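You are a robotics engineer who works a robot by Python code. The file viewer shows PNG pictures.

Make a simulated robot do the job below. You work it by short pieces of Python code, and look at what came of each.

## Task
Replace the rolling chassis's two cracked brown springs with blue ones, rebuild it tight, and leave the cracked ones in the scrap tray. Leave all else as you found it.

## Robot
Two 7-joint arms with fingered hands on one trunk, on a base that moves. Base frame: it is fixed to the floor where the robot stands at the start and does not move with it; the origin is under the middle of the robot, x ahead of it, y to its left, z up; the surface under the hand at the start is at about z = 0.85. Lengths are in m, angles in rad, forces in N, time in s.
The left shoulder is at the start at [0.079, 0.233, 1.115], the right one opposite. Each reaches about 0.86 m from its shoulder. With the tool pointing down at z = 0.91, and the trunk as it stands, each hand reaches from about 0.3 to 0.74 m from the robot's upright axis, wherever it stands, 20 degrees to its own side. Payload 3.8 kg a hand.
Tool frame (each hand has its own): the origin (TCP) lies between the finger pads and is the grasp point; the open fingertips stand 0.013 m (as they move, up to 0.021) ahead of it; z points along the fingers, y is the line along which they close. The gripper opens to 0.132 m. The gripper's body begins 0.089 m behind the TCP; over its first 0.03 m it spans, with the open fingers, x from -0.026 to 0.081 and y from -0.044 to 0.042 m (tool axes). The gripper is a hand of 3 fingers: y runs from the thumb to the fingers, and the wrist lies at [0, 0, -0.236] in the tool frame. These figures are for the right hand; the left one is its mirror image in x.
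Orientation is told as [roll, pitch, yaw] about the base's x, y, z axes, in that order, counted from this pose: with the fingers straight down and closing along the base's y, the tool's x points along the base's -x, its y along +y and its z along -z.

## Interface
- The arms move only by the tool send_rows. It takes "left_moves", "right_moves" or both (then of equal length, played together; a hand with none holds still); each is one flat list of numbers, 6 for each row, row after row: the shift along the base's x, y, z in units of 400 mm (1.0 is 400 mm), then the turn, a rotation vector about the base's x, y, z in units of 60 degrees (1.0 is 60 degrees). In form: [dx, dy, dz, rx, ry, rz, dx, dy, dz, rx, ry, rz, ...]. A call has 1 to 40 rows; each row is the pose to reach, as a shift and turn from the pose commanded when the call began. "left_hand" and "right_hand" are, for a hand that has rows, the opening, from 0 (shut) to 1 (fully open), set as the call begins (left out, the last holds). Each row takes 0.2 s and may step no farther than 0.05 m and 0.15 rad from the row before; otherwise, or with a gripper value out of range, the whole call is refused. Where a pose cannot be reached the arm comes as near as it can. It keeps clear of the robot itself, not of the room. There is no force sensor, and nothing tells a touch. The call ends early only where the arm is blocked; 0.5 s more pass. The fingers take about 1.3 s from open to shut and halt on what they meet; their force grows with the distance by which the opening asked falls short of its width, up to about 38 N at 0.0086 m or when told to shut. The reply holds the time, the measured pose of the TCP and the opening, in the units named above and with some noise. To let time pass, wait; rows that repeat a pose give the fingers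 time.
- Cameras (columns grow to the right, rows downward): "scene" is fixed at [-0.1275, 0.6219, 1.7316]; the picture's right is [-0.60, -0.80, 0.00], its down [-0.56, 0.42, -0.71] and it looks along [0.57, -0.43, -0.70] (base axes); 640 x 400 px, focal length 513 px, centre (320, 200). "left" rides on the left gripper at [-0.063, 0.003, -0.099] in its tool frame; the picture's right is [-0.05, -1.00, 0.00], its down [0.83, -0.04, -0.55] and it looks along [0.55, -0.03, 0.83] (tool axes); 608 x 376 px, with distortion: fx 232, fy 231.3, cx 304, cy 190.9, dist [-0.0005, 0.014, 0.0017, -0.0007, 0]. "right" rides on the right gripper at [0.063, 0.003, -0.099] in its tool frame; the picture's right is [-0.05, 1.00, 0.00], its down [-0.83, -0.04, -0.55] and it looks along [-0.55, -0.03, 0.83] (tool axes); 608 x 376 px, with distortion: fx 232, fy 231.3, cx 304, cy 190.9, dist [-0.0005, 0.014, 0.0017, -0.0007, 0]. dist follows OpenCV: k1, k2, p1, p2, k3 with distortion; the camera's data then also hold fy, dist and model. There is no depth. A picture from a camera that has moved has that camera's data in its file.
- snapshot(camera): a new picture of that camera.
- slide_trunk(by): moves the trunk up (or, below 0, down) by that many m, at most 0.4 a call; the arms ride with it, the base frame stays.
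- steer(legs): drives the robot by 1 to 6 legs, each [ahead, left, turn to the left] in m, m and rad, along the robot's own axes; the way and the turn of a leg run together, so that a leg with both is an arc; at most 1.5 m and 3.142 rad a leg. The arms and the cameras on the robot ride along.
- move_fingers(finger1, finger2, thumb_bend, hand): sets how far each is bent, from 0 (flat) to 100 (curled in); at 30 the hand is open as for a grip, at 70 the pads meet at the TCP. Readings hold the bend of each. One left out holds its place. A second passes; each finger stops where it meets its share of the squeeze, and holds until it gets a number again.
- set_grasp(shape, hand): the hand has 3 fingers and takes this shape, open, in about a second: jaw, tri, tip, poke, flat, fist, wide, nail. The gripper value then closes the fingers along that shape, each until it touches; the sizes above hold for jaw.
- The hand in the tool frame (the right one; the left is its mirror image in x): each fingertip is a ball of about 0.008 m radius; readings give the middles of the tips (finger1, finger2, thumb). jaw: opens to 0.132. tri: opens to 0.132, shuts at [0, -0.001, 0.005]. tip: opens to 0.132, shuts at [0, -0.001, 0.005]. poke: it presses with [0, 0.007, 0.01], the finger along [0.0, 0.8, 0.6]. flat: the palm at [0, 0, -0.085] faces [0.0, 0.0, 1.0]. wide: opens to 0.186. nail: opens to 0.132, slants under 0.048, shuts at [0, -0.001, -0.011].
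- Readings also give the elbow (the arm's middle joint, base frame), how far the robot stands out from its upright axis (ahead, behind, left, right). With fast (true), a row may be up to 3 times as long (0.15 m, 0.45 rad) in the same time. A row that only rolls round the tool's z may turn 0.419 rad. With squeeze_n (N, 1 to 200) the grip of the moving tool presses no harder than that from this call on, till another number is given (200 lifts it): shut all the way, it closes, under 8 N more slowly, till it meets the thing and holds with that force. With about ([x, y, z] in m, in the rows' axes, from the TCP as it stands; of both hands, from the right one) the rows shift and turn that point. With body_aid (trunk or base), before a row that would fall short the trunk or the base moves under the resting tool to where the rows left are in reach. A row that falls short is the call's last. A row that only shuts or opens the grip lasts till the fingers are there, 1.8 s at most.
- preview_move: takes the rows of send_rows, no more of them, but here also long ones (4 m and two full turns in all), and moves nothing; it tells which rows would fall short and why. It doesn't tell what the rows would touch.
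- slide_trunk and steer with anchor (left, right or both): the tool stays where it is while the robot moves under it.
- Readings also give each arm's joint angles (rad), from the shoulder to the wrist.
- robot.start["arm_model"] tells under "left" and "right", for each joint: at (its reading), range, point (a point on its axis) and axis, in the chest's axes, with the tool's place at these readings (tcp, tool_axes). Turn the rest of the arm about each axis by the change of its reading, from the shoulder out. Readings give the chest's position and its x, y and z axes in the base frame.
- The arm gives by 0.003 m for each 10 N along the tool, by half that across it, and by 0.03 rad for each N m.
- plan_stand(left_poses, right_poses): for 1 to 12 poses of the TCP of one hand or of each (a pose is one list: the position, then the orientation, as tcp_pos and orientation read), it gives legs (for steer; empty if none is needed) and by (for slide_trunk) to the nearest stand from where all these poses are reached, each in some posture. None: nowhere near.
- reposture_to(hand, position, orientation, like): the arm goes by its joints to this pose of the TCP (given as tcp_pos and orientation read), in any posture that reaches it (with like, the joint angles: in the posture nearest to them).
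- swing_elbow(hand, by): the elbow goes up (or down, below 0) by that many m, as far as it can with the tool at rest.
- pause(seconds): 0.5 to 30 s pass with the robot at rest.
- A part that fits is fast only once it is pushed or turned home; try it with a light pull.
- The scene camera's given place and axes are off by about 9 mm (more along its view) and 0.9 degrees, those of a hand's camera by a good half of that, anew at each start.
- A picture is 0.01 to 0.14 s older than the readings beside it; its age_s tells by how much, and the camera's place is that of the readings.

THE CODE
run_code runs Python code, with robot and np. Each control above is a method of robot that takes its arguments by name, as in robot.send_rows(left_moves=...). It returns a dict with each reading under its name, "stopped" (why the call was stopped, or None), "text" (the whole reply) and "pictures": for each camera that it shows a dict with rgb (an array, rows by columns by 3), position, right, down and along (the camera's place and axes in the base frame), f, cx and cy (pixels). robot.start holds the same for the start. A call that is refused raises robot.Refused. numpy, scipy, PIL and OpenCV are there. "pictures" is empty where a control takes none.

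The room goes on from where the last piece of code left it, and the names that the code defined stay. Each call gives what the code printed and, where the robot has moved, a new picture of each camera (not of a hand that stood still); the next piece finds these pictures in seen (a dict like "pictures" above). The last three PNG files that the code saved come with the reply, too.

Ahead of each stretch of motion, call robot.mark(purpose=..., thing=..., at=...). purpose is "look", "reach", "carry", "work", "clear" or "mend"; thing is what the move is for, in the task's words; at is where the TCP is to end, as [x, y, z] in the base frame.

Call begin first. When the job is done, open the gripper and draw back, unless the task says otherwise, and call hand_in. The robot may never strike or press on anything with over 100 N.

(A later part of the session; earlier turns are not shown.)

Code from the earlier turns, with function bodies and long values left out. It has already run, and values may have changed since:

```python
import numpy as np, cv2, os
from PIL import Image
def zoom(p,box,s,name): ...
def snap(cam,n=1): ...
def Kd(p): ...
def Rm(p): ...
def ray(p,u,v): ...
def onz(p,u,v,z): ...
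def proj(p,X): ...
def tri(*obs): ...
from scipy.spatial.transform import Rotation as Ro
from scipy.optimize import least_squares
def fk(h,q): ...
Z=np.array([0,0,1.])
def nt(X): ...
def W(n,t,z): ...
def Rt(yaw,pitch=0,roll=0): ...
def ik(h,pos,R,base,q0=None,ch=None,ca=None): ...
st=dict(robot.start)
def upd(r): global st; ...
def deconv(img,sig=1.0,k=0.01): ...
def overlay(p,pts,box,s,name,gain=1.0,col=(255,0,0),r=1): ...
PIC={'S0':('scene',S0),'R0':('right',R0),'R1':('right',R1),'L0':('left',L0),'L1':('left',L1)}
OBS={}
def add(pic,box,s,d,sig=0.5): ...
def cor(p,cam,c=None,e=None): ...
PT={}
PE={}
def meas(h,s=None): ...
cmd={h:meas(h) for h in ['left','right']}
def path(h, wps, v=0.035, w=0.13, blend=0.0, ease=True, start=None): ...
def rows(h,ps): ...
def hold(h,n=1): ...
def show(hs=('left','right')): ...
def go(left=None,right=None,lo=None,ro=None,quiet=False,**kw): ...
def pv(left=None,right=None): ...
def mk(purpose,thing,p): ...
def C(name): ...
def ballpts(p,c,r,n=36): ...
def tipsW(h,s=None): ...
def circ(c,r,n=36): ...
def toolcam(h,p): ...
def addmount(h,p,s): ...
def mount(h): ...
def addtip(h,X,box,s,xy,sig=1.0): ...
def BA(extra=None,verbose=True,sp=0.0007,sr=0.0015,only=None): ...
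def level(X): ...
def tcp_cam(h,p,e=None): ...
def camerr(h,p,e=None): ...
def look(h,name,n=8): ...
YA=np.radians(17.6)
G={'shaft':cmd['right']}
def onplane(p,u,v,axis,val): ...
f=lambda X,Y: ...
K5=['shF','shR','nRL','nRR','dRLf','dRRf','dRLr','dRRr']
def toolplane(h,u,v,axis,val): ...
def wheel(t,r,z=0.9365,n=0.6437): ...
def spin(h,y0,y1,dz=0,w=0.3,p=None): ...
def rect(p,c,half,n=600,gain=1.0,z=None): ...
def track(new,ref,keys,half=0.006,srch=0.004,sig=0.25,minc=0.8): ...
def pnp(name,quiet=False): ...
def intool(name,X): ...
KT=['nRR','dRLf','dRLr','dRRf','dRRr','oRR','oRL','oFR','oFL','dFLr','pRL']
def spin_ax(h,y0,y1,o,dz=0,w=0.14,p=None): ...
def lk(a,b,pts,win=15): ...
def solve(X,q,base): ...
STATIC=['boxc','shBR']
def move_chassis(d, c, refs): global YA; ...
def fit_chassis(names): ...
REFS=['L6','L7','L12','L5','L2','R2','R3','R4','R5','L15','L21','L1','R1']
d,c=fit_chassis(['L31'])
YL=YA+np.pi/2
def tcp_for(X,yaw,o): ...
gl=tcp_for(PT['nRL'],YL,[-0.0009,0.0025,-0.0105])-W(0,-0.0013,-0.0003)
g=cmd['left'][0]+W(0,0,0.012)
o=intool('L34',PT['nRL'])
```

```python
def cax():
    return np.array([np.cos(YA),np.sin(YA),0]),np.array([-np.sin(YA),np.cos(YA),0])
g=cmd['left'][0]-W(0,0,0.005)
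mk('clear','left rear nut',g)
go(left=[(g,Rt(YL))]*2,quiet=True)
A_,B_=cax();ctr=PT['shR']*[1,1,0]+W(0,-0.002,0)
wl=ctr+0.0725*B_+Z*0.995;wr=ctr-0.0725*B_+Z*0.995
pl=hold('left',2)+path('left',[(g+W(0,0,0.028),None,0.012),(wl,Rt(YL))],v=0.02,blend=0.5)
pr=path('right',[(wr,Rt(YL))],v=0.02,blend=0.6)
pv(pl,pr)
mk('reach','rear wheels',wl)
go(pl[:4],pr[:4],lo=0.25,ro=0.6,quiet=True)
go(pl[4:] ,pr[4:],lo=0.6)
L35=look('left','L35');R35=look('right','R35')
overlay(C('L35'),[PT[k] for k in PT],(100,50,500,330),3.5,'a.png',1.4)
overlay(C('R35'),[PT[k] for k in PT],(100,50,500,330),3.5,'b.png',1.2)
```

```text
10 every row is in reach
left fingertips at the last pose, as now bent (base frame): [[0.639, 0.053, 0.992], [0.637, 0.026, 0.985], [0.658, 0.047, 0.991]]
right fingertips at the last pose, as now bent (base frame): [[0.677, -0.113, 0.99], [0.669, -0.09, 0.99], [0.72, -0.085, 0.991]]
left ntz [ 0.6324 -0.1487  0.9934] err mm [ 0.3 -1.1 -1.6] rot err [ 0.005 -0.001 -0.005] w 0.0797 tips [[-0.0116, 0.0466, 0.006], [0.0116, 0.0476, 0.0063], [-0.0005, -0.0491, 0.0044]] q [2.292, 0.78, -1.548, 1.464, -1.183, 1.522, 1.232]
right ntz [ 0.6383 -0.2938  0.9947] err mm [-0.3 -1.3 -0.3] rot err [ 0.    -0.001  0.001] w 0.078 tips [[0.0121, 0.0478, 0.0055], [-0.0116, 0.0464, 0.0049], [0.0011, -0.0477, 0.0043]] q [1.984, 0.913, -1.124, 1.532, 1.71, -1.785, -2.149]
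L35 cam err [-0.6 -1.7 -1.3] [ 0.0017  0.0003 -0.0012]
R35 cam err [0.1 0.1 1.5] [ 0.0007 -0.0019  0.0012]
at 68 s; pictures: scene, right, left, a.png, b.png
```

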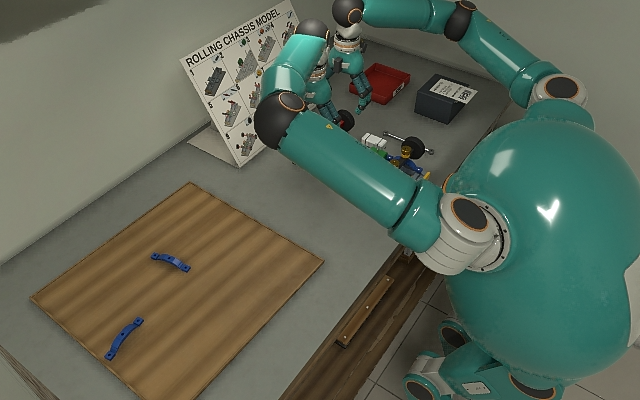

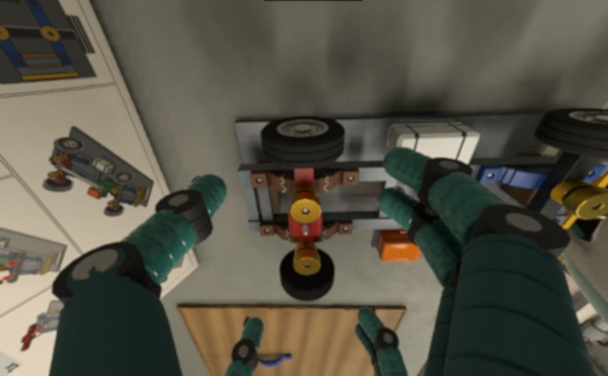

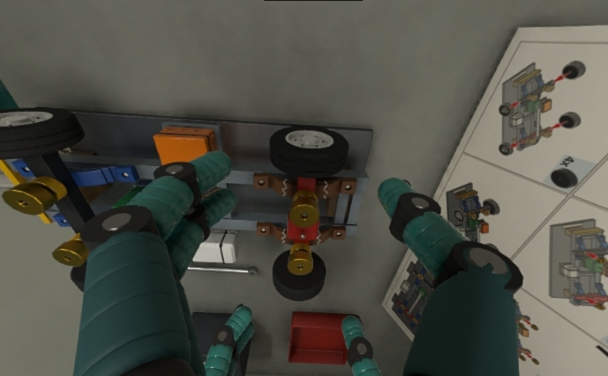

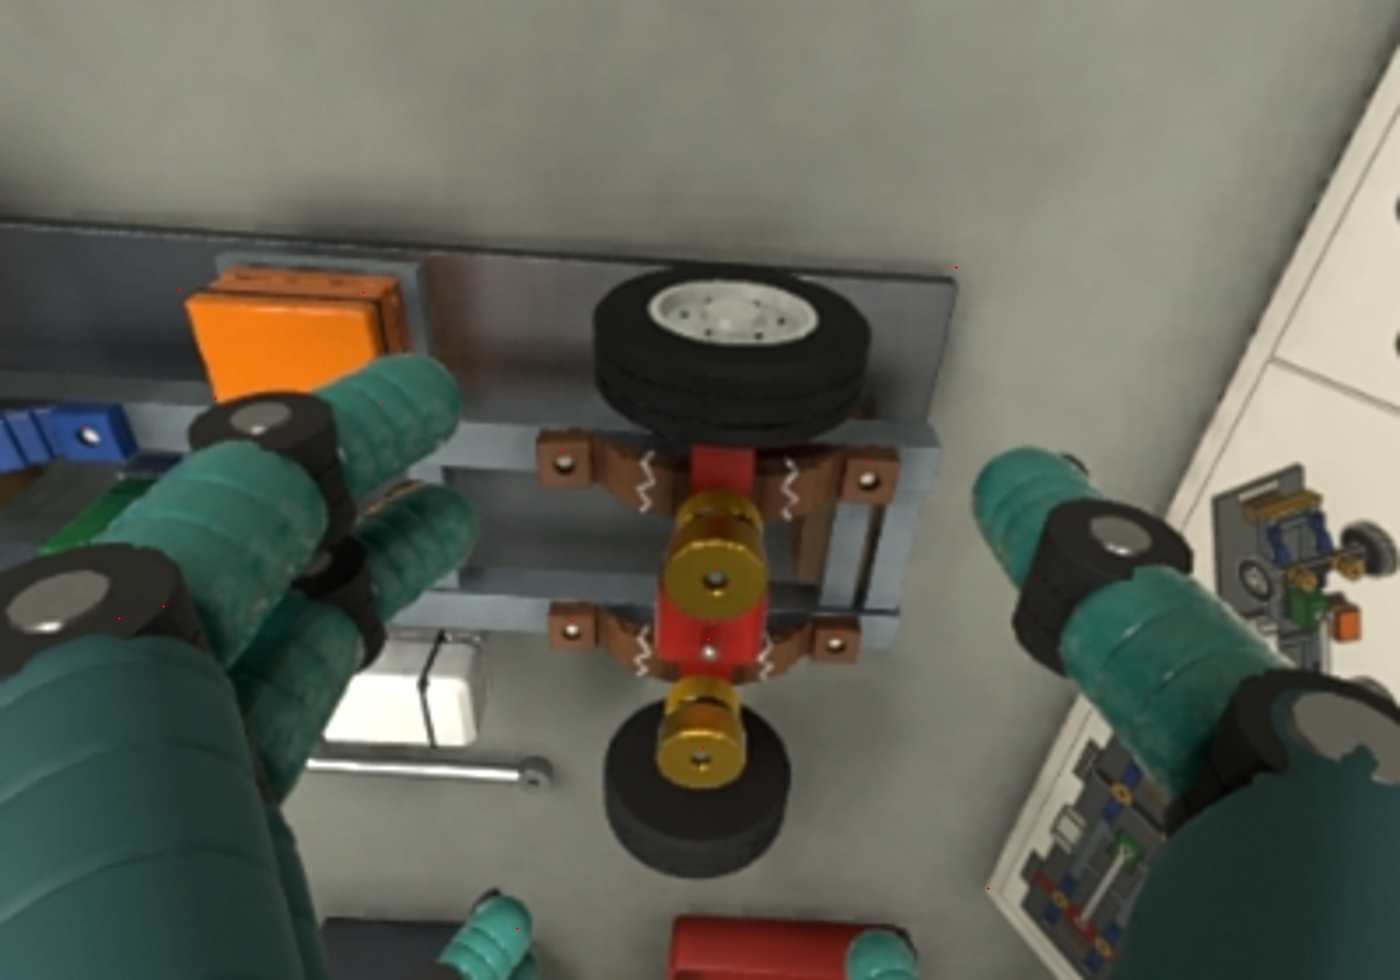

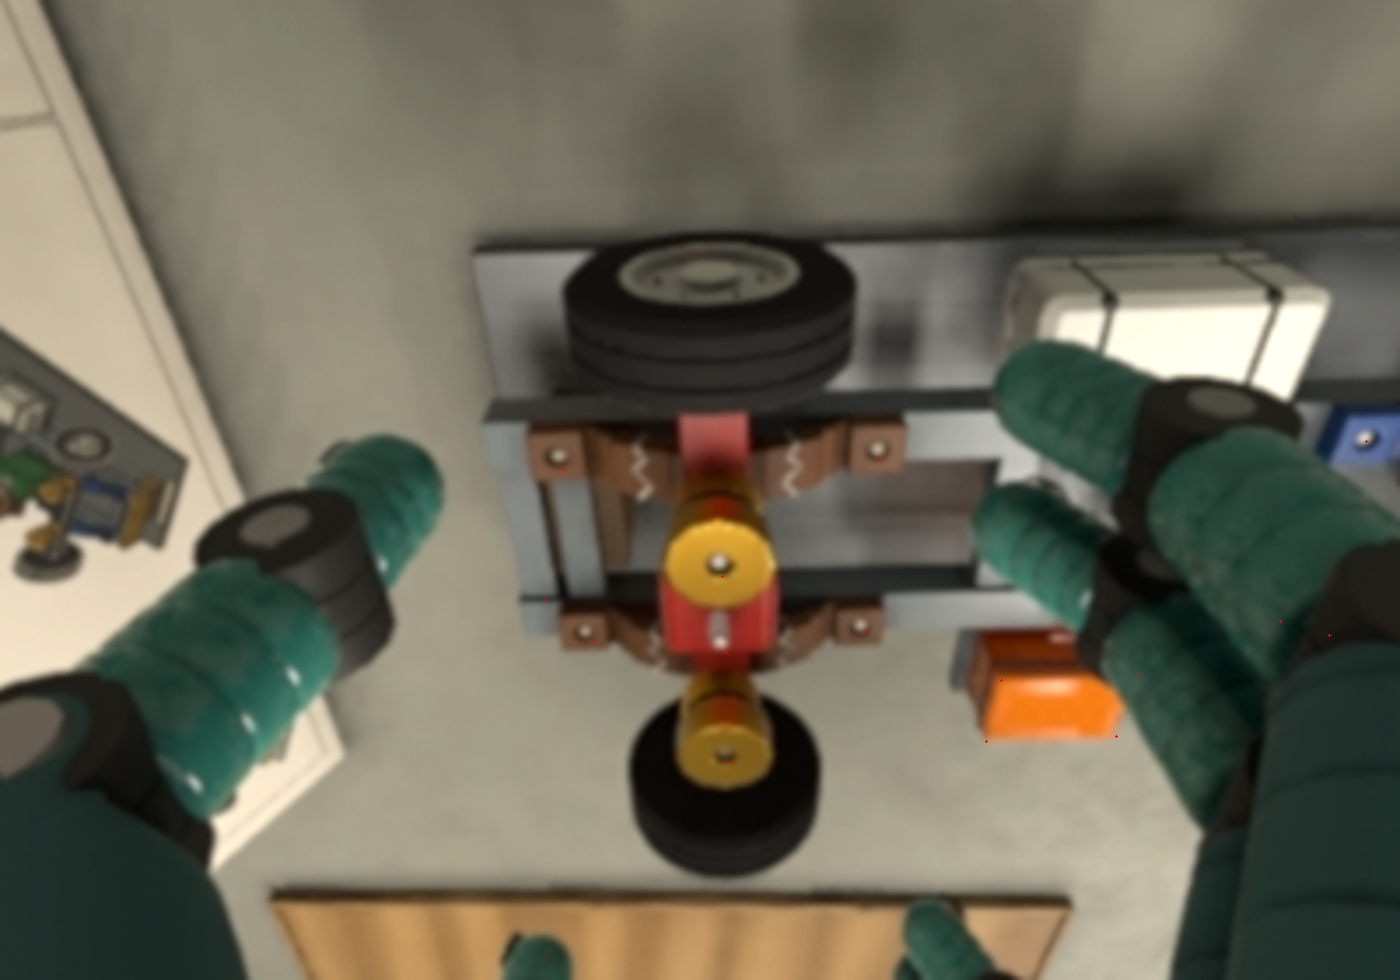

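```python
add('L35',(100,50),3.5,dict(nRL=(715,580),nRR=(701,759),dRLf=(564,463),dRLr=(869,480),dRRf=(572,630),dRRr=(836,644),pRL=(956,284),shR=(709,653),dFLr=(90,436)),0.3)
add('R35',(100,50),3.5,dict(nRL=(725,755),nRR=(719,565),dRLf=(860,627),dRLr=(585,633),dRRf=(878,451),dRRr=(558,457),shR=(720,641),dFRr=(1364,440)),0.3)
REFS+=['L31']
d,c=fit_chassis(['L35','R35']);move_chassis(d,c,REFS);YL=YA+np.pi/2
pnp('L35');pnp('R35');print(np.degrees(YA),nt(PT['shR']))
REFS+=['L35','R35']
A_,B_=cax();ctr=(PT['nRL']+PT['nRR'])/2*[1,1,0]
pts=np.concatenate([[ctr+s*d*B_+A_*0.028*np.cos(a)+Z*(0.9365+0.028*np.sin(a)) for a in np.linspace(0,6.28,50)] for s in (1,-1) for d in (0.064,0.081)])
overlay(C('L35'),pts,(240,110,380,310),5,'a.png',1.6)
overlay(C('R35'),pts,(240,110,380,310),5,'b.png',1.4)
```

```text
chassis move [ 0.0006 -0.0038 -0.0132] max res 2.62
L35 tcp [ 0.6318 -0.1488  0.9939] err mm [-0.27 -1.23 -1.14] rot [ 0.0019  0.0003 -0.0018] n 9 res 0.5
R35 tcp [ 0.6381 -0.293   0.9963] err mm [-0.53 -0.55  1.35] rot [-0.0008 -0.0013  0.0031] n 8 res 0.79
18.855768269793096 [ 0.636  -0.2218  0.9545]
at 68 s; pictures: a.png, b.png
```

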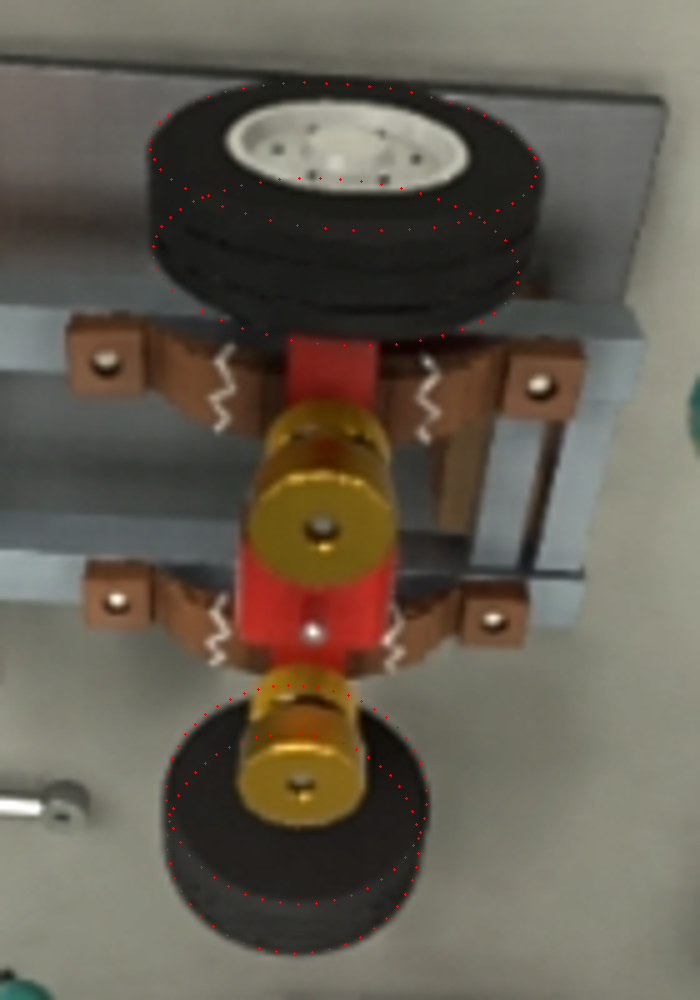

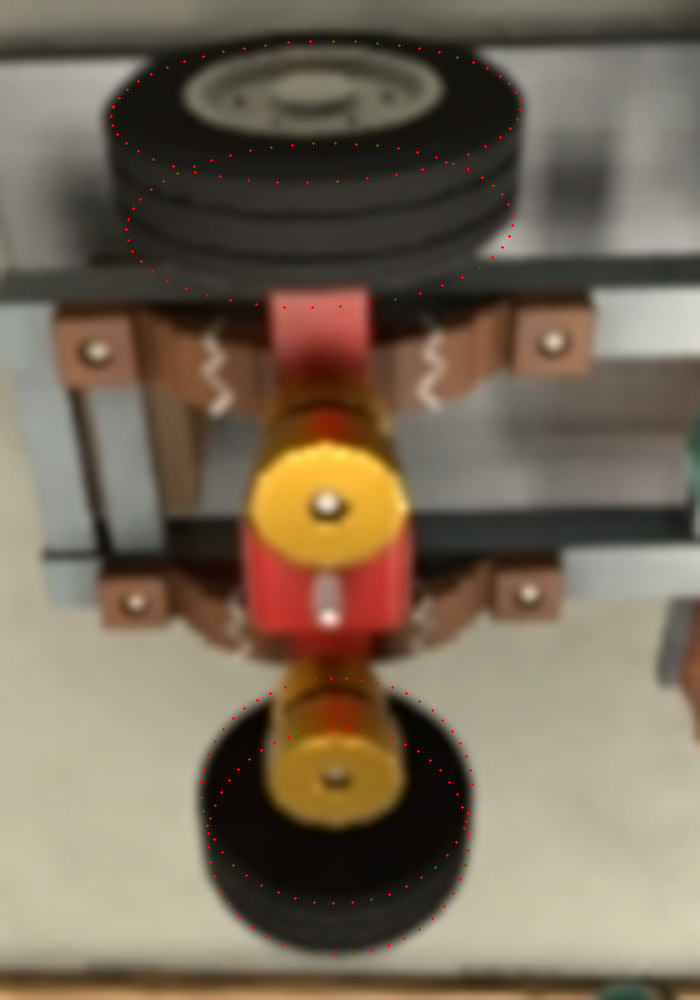

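```python
wl=tcp_for(ctr+0.073*B_+Z*0.9365,YL,[-0.0005,0.0007,0.005])-W(-0.0003,-0.0012,-0.0008)
wr=tcp_for(ctr-0.073*B_+Z*0.9365,YL,[0,0.0007,0.005])-W(-0.0004,-0.0006,0.0007)
mk('reach','rear wheels',wl)
go(path('left',[(wl,Rt(YL))],v=0.012,blend=0.6),path('right',[(wr,Rt(YL))],v=0.012,blend=0.6))
L36=look('left','L36');R36=look('right','R36')
print(track('L36','L35',KT));pnp('L36');print(track('R36','R35',KT+['nRL','dFRr']));pnp('R36')
print(intool('L36',ctr+0.073*B_+Z*0.9365),intool('R36',ctr-0.073*B_+Z*0.9365))
overlay(C('L36'),pts,(160,100,460,330),4,'a.png',1.6)
overlay(C('R36'),pts,(160,100,460,330),4,'b.png',1.4)
```

```text
left ntz [ 0.6338 -0.1485  0.9417] err mm [-0.9 -0.  -0.6] rot err [0.004 0.    0.002] w 0.0797 tips [[-0.0116, 0.0466, 0.006], [0.0116, 0.0476, 0.0063], [-0.0005, -0.0491, 0.0044]] q [2.213, 0.764, -1.578, 1.499, -1.25, 1.438, 1.244]
right ntz [ 0.6379 -0.2957  0.9409] err mm [-1.5 -1.3  0.1] rot err [-0.002 -0.     0.002] w 0.0781 tips [[0.0121, 0.0478, 0.0055], [-0.0116, 0.0464, 0.0049], [0.0011, -0.0477, 0.0043]] q [1.885, 0.916, -1.145, 1.588, 1.641, -1.705, -2.129]
L36 cam err [-0.9 -0.2 -0.5] [0.0035 0.0008 0.0038]
R36 cam err [ 0.  -2.5  0.6] [-0.0006 -0.0025  0.0043]
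{'nRR': 0.89, 'dRLf': 0.94, 'dRLr': 0.9, 'dRRf': 0.93, 'dRRr': 0.95, 'oRR': 0.4, 'oRL': 0.51, 'oFR': 0.79, 'oFL': 0.99, 'dFLr': 0.88, 'pRL': 0.98}
L36 tcp [ 0.6347 -0.149   0.9415] err mm [ 0.1  -0.61 -0.8 ] rot [ 0.0032 -0.0006  0.0026] n 8 res 0.29
{'nRR': 0.79, 'dRLf': 0.89, 'dRLr': 0.96, 'dRRf': 0.97, 'dRRr': 0.95, 'oRR': 0.98, 'oRL': 0.99, 'oFR': 0.63, 'oFL': 0.17, 'dFLr': 0.12, 'pRL': 0.26, 'nRL': 0.88, 'dFRr': 0.24}
R36 tcp [ 0.6383 -0.2964  0.9424] err mm [-1.19 -1.95  1.56] rot [-0.001  -0.0037  0.0048] n 7 res 0.76
[0.0001 0.0011 0.005 ] [-0.0013 -0.0001  0.0059]
at 70 s; pictures: scene, right, left, a.png, b.png
```

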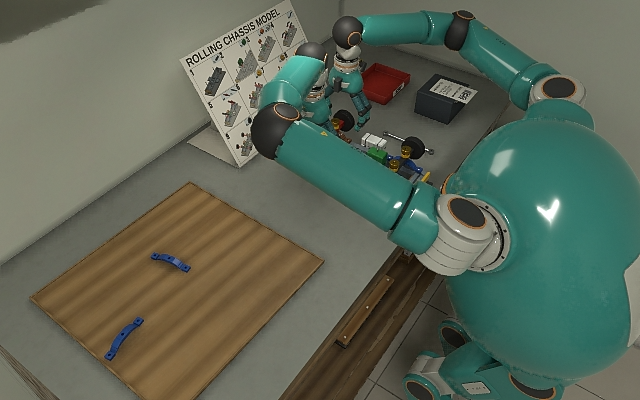

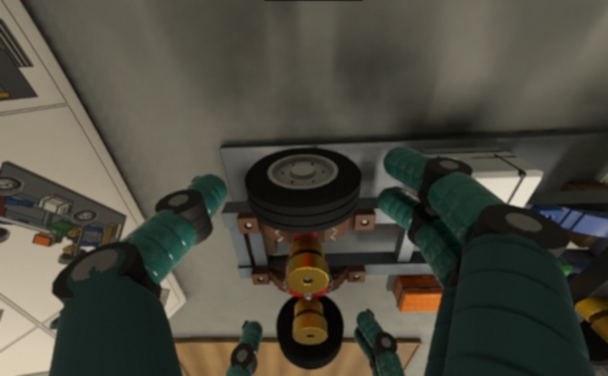

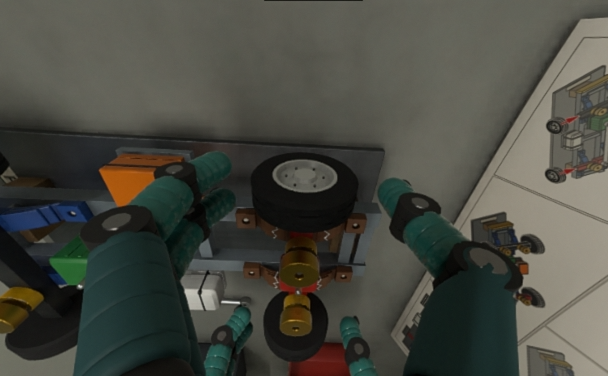

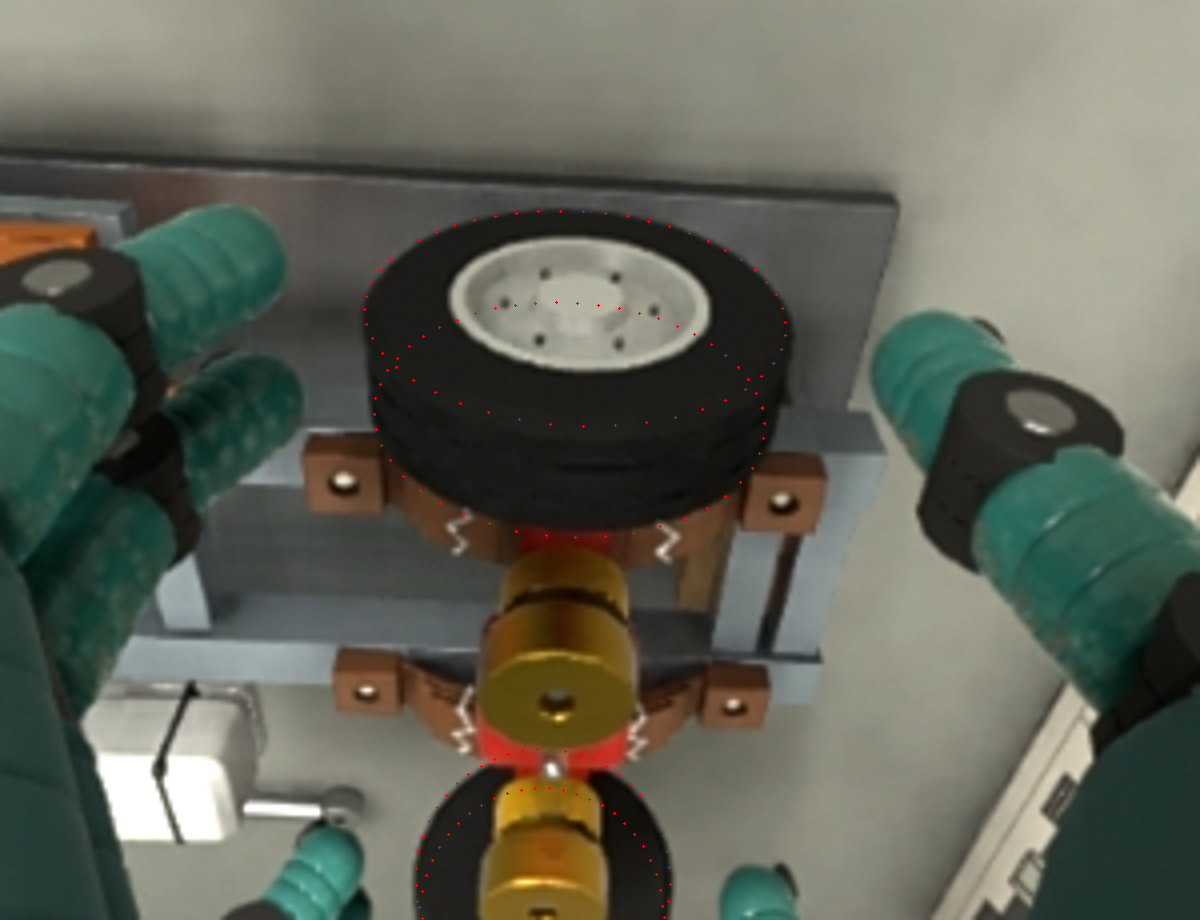

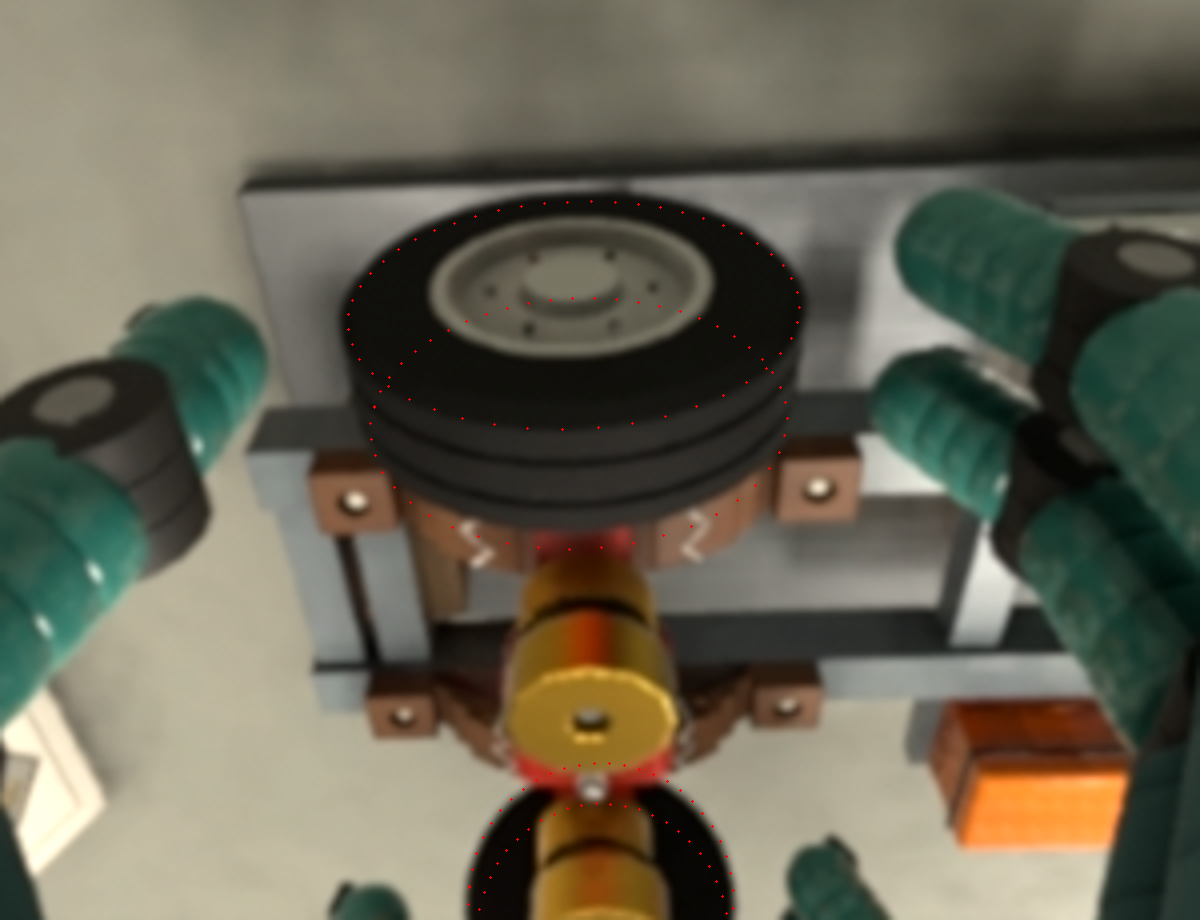

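```python
gl=cmd['left'][0]+W(0,-0.0005,0);gr=cmd['right'][0]+W(0.0006,0.0003,-0.0005)
go([(gl,Rt(YL))]*5,[(gr,Rt(YL))]*5,lo=0.35,ro=0.35,squeeze_n=25)
L37=look('left','L37');R37=look('right','R37');G['whL']=cmd['left'];G['whR']=cmd['right']
track('L37','L36',KT);pnp('L37');track('R37','R36',KT+['nRL']);pnp('R37')
ok=all(abs(st[h+'_fingertips'][0][1]-st[h+'_fingertips'][1][1])<0.005 for h in ('left','right'))
if ok:
    mk('work','rear wheels',gl+0.002*B_)
    go(path('left',[(gl+0.0022*B_,None,0.0011)]),path('right',[(gr-0.0022*B_,None,0.0011)]))
    L38=look('left','L38');R38=look('right','R38');track('L38','L36',KT);pnp('L38');track('R38','R36',KT+['nRL']);pnp('R38')
    overlay(C('L38'),pts,(160,100,460,330),4,'a.png',1.6)
    overlay(C('R38'),pts,(160,100,460,330),4,'b.png',1.4)
```

```text
left ntz [ 0.6336 -0.1483  0.9418] err mm [-1.   0.6 -0.5] rot err [0.004 0.001 0.   ] w 0.0514 tips [[-0.0118, 0.0346, 0.0052], [0.0122, 0.0341, 0.0049], [0.0004, -0.0343, 0.0041]] q [2.213, 0.764, -1.578, 1.501, -1.25, 1.438, 1.244]
right ntz [ 0.6393 -0.2957  0.9399] err mm [-0.8 -1.6 -0.4] rot err [-0.002  0.002  0.001] w 0.0514 tips [[0.012, 0.0342, 0.0056], [-0.0121, 0.0336, 0.005], [0.0004, -0.0338, 0.0032]] q [1.885, 0.913, -1.147, 1.58, 1.639, -1.705, -2.129]
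L37 cam err [-1.   0.5 -0.5] [0.0034 0.001  0.0023]
R37 cam err [-0.1 -0.9  0.7] [-0.0025  0.0007  0.0027]
L37 tcp [ 0.6344 -0.1488  0.9416] err mm [-0.24  0.14 -0.68] rot [ 0.0029 -0.0004  0.0015] n 8 res 0.69
R37 tcp [ 0.6391 -0.2952  0.9407] err mm [-0.97 -1.    0.4 ] rot [-0.002  -0.0004  0.0032] n 8 res 0.52
left ntz [ 0.6352 -0.1482  0.9414] err mm [ 0.7 -1.5 -0.9] rot err [ 0.002  0.001 -0.002] w 0.0512 tips [[-0.0124, 0.0335, 0.0046], [0.0119, 0.0351, 0.0044], [0.0, -0.0327, 0.0038]] q [2.213, 0.768, -1.578, 1.503, -1.25, 1.436, 1.241]
right ntz [ 0.6393 -0.296   0.9399] err mm [-0.8  0.3 -0.4] rot err [-0.     0.002  0.002] w 0.0514 tips [[0.012, 0.0342, 0.0056], [-0.0121, 0.0336, 0.005], [0.0004, -0.0338, 0.0032]] q [1.883, 0.915, -1.145, 1.583, 1.639, -1.703, -2.131]
L38 cam err [ 0.9 -1.7 -1.9] [ 0.0007 -0.0004 -0.001 ]
R38 cam err [-0.2  0.9  0.8] [-0.0005 -0.0003  0.0042]
L38 tcp [ 0.6345 -0.1484  0.9416] err mm [-0.05 -1.62 -0.7 ] rot [ 0.0003  0.     -0.0009] n 8 res 0.38
R38 tcp [ 0.639  -0.2955  0.9408] err mm [-1.08  0.9   0.47] rot [ 0.0008 -0.0014  0.0046] n 9 res 1.25
at 72 s; pictures: scene, right, left, a.png, b.png
```

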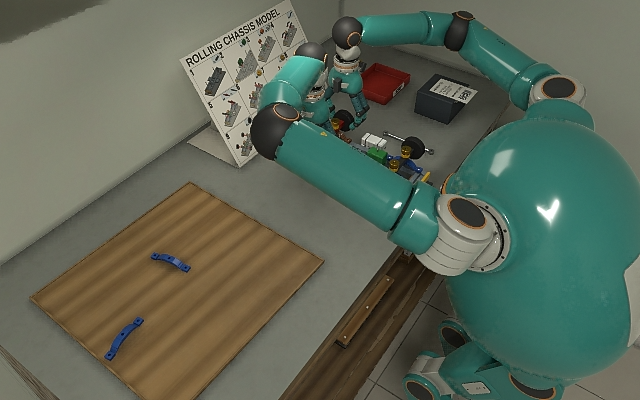

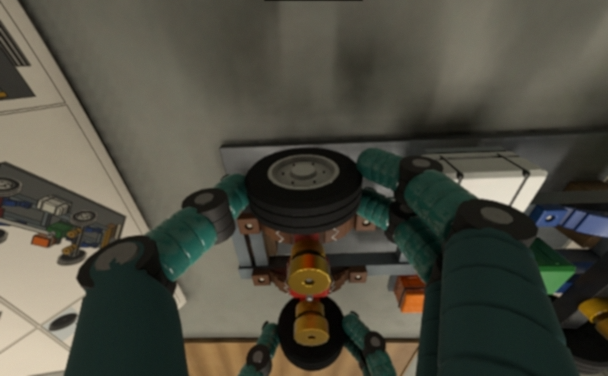

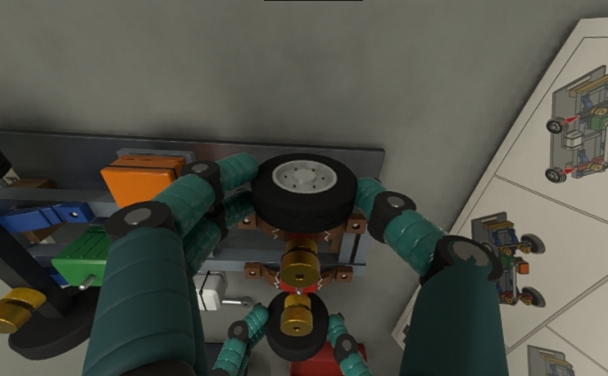

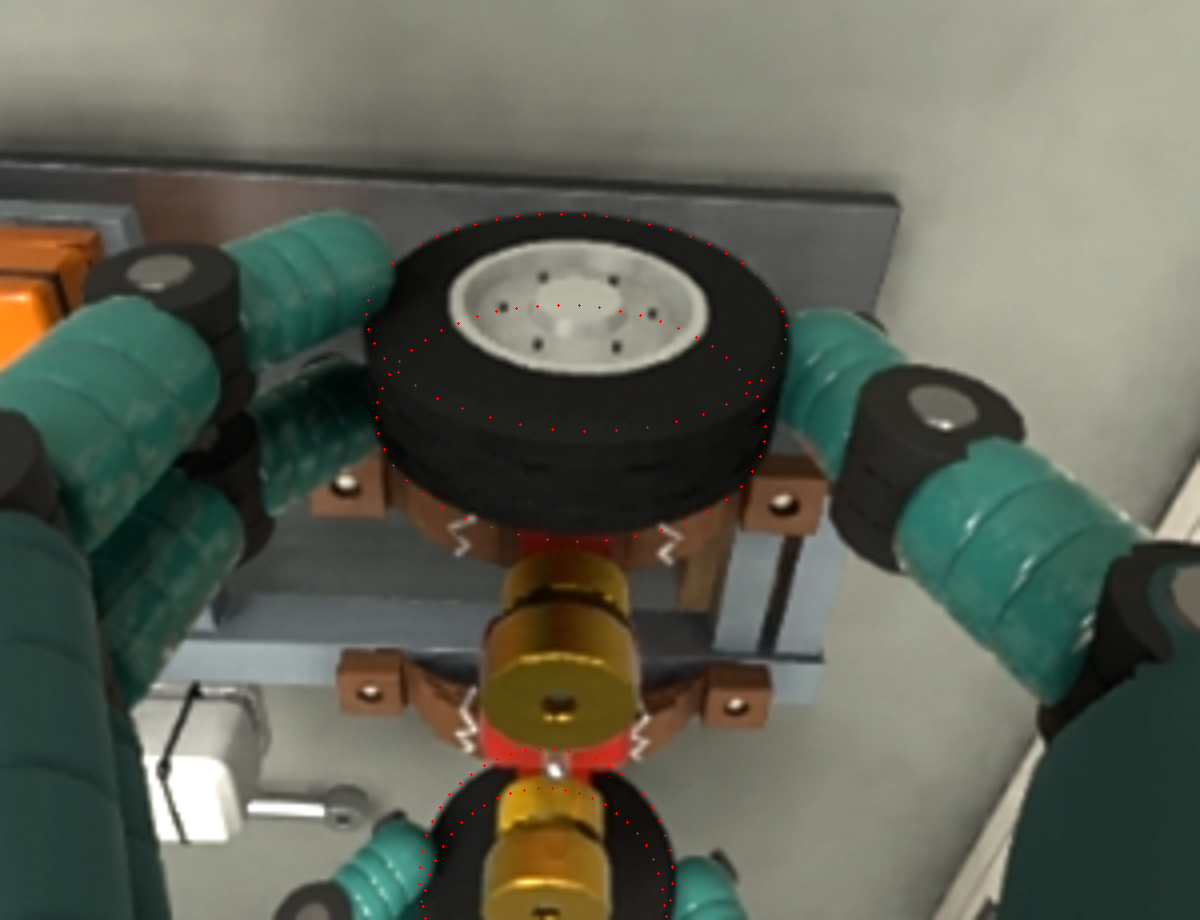

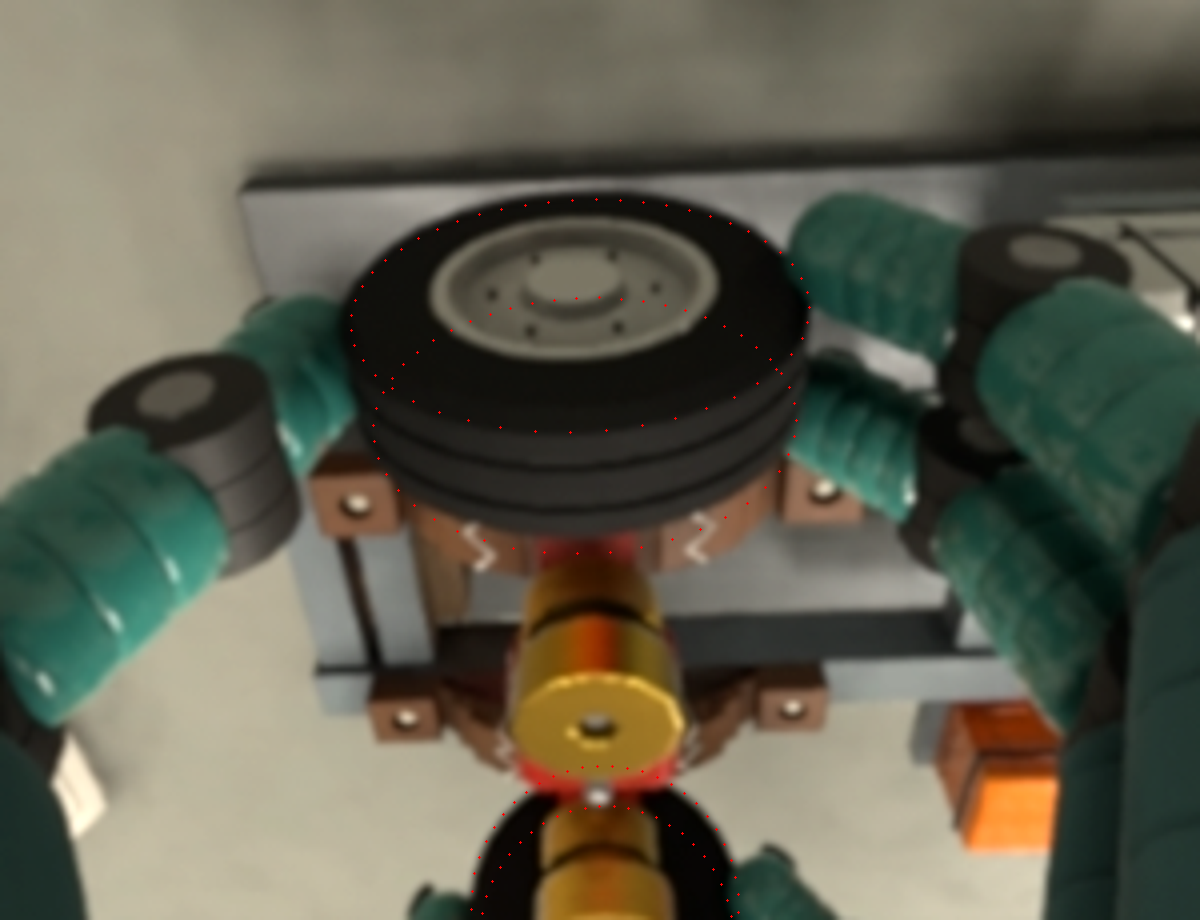

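```python
go(path('left',[(gl+0.0042*B_,None,0.0011)]),path('right',[(gr-0.0042*B_,None,0.0011)]))
L39=look('left','L39');R39=look('right','R39');track('L39','L36',KT);pnp('L39');track('R39','R36',KT+['nRL']);pnp('R39')
overlay(C('L39'),pts,(160,100,460,330),4,'a.png',1.6)
overlay(C('R39'),pts,(160,100,460,330),4,'b.png',1.4)
```

```text
left ntz [ 0.6354 -0.1468  0.9421] err mm [ 0.9 -2.1 -0.2] rot err [ 0.001  0.003 -0.009] w 0.0475 tips [[-0.013, 0.025, 0.0034], [0.0119, 0.0357, 0.0049], [0.0001, -0.0322, 0.0037]] q [2.211, 0.77, -1.576, 1.501, -1.25, 1.436, 1.23]
right ntz [ 0.6393 -0.2962  0.94  ] err mm [-0.8  2.2 -0.3] rot err [ 0.004 -0.001  0.006] w 0.0514 tips [[0.012, 0.0342, 0.0056], [-0.0121, 0.0336, 0.005], [0.0004, -0.0338, 0.0032]] q [1.881, 0.918, -1.143, 1.585, 1.639, -1.702, -2.133]
L39 cam err [ 1.3 -2.6 -1. ] [-0.0008  0.0005 -0.0076]
R39 cam err [-0.4  2.   0.4] [0.0021 0.     0.0055]
L39 tcp [ 0.6353 -0.1473  0.9418] err mm [ 0.76 -2.54 -0.5 ] rot [-0.0012  0.0009 -0.008 ] n 9 res 1.25
R39 tcp [ 0.639 -0.296  0.941] err mm [-1.23  2.4   0.73] rot [ 0.0017 -0.0013  0.005 ] n 9 res 0.95
at 73 s; pictures: scene, left, a.png, b.png
```

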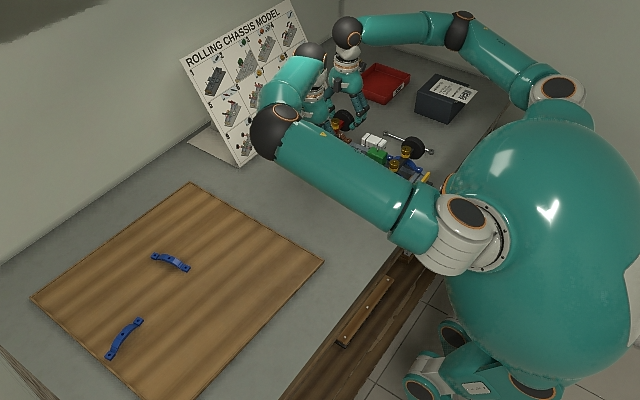

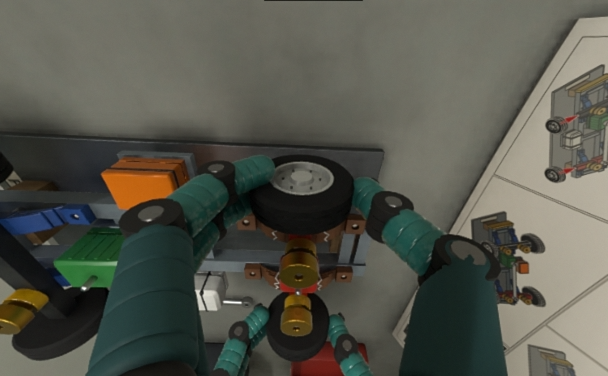

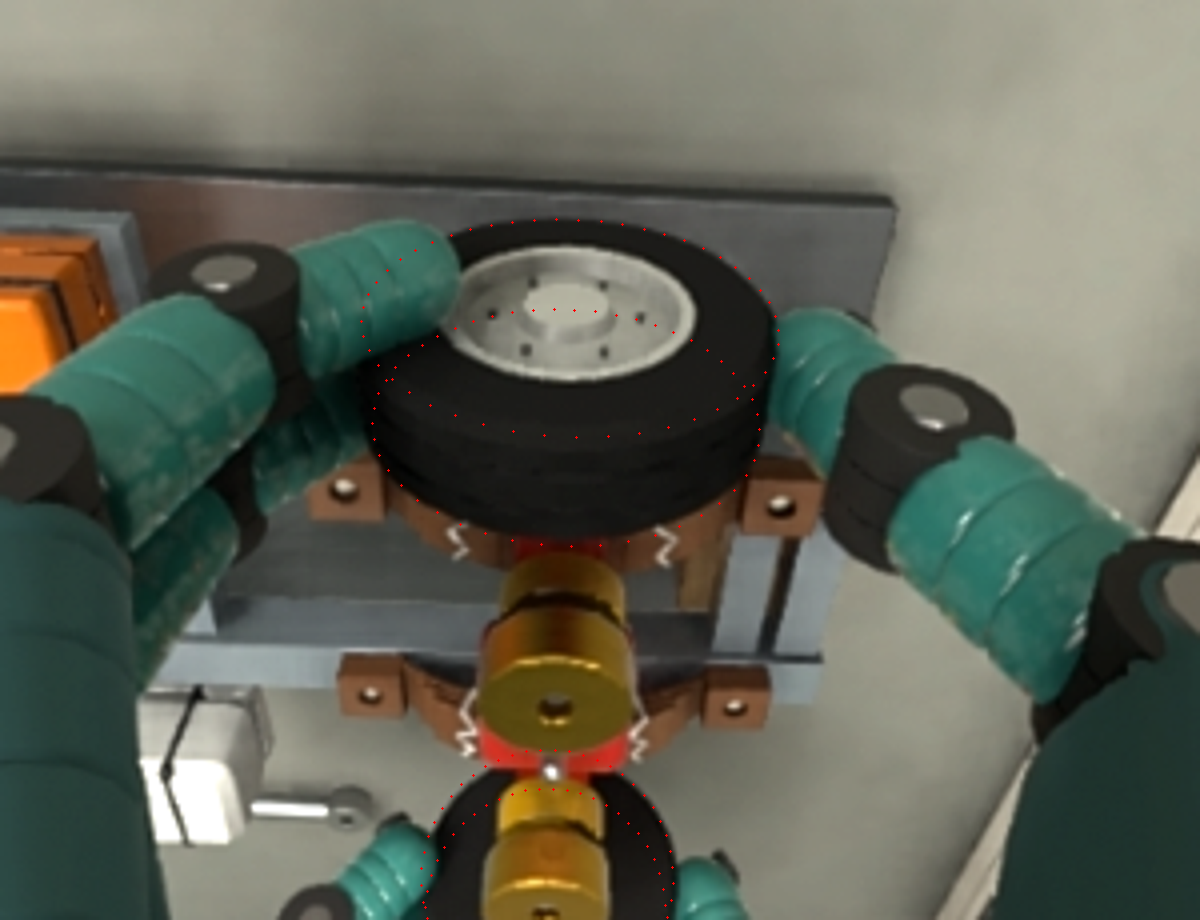

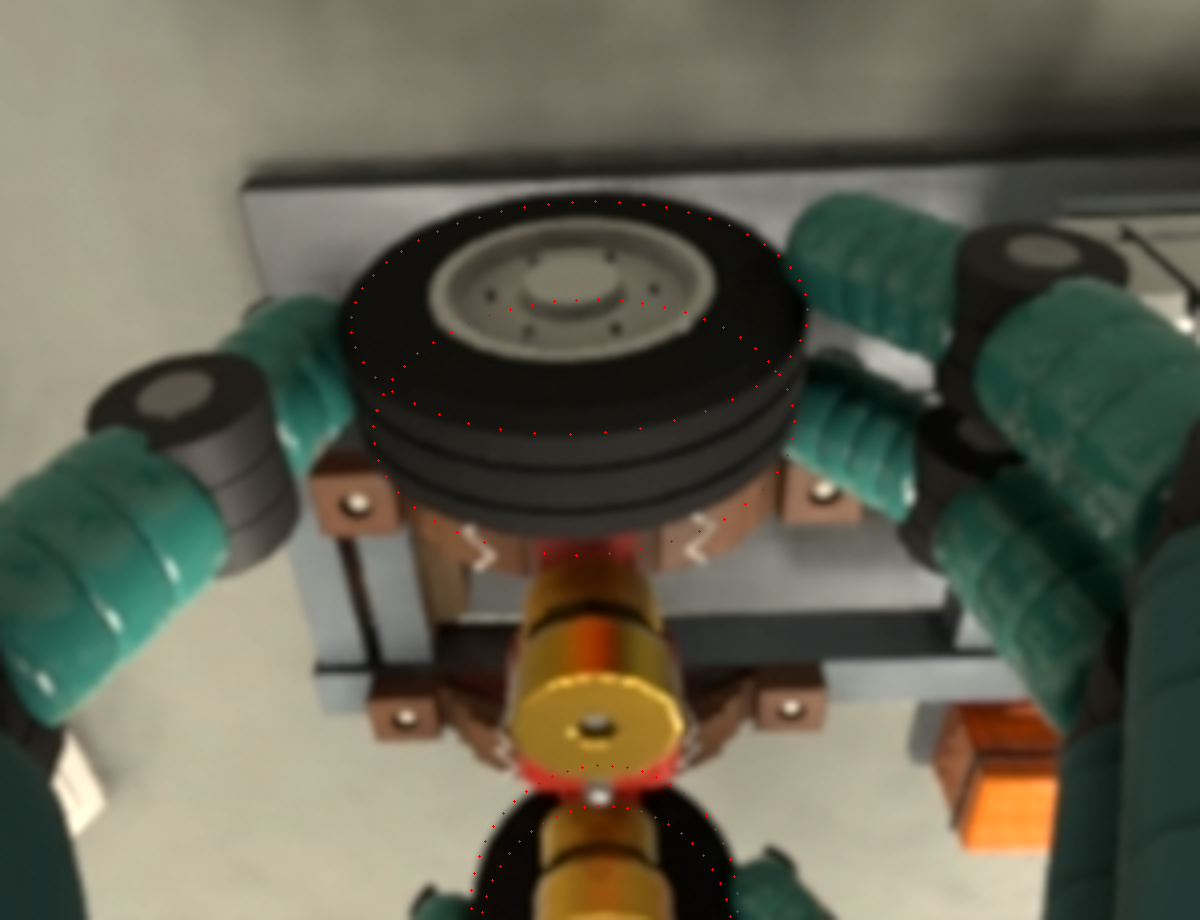

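```python
go([(gl,Rt(YL))]*2,[(gr,Rt(YL))]*2)
L40=look('left','L40')
def flow(a,b,pts,win=11):
    q,_,_=lk(PIC[a][1],PIC[b][1],pts,win);return q-np.array(pts)
names=['rail end','frame corner','orange','dowelRLr','spring end','pin','diff edge','spacer L','nut L','nut R','plate']
P_=[(160+820/4,100+660/4),(160+880/4,100+452/4),(160+128/4,100+205/4),(160+782/4,100+502/4),(160+768/4,100+726/4),(160+551/4,100+769/4),(160+622/4,100+765/4),(160+622/4,100+575/4),(160+556/4,100+703/4),(160+541/4,100+914/4),(160+897/4,100+203/4)]
for b in ['L37','L38','L39','L40']:
    f=flow('L36',b,P_);print(b,{n:np.round(x,2).tolist() for n,x in zip(names,f)})
Image.fromarray(np.clip(np.hstack([PIC[k][1]['rgb'][220:340,250:350] for k in ('L36','L39')])*1.8,0,255).astype(np.uint8)).resize((1600,960),Image.BICUBIC).save('a.png')
```

```text
left ntz [ 0.6352 -0.147   0.9421] err mm [ 0.5  1.9 -0.2] rot err [ 0.007  0.001 -0.006] w 0.0485 tips [[-0.0121, 0.0258, 0.0041], [0.0115, 0.0372, 0.0046], [0.0001, -0.0322, 0.0037]] q [2.213, 0.764, -1.578, 1.496, -1.25, 1.443, 1.236]
right ntz [ 0.6396 -0.2955  0.9399] err mm [-0.4 -1.4 -0.4] rot err [-0.001  0.001  0.003] w 0.0513 tips [[0.012, 0.0342, 0.0056], [-0.0121, 0.0336, 0.005], [0.0004, -0.0338, 0.0032]] q [1.885, 0.913, -1.145, 1.581, 1.637, -1.707, -2.129]
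L40 cam err [ 0.8  2.  -0.7] [ 0.0059  0.0023 -0.0037]
L37 {'rail end': [0.37, -0.01], 'frame corner': [26.41, 46.69], 'orange': [0.7, 0.4], 'dowelRLr': [34.6, 7.74], 'spring end': [0.37, 0.1], 'pin': [0.47, 0.1], 'diff edge': [0.78, -0.23], 'spacer L': [0.25, 0.5], 'nut L': [0.46, -0.01], 'nut R': [0.58, -0.02], 'plate': [0.31, 0.04]}
L38 {'rail end': [0.31, 0.02], 'frame corner': [5.22, 30.33], 'orange': [0.94, 1.04], 'dowelRLr': [33.83, 7.74], 'spring end': [0.3, -0.06], 'pin': [0.63, 0.17], 'diff edge': [0.8, -0.18], 'spacer L': [-0.07, 0.31], 'nut L': [0.69, 0.19], 'nut R': [0.79, -0.03], 'plate': [0.08, 0.29]}
L39 {'rail end': [0.06, 0.11], 'frame corner': [4.16, 30.37], 'orange': [0.67, 2.66], 'dowelRLr': [30.76, 7.01], 'spring end': [-0.0, 0.11], 'pin': [-0.06, 0.69], 'diff edge': [0.9, 0.01], 'spacer L': [-0.7, 1.46], 'nut L': [-0.17, 1.16], 'nut R': [0.65, 0.18], 'plate': [-0.64, 0.59]}
L40 {'rail end': [0.1, 0.94], 'frame corner': [7.72, 31.3], 'orange': [-21.13, 20.51], 'dowelRLr': [33.22, 6.78], 'spring end': [0.4, 0.83], 'pin': [-0.84, 0.9], 'diff edge': [0.64, 0.51], 'spacer L': [-0.76, 1.84], 'nut L': [-0.28, 1.16], 'nut R': [0.29, 0.86], 'plate': [-0.5, 1.18]}
at 74 s; pictures: scene, a.png
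```

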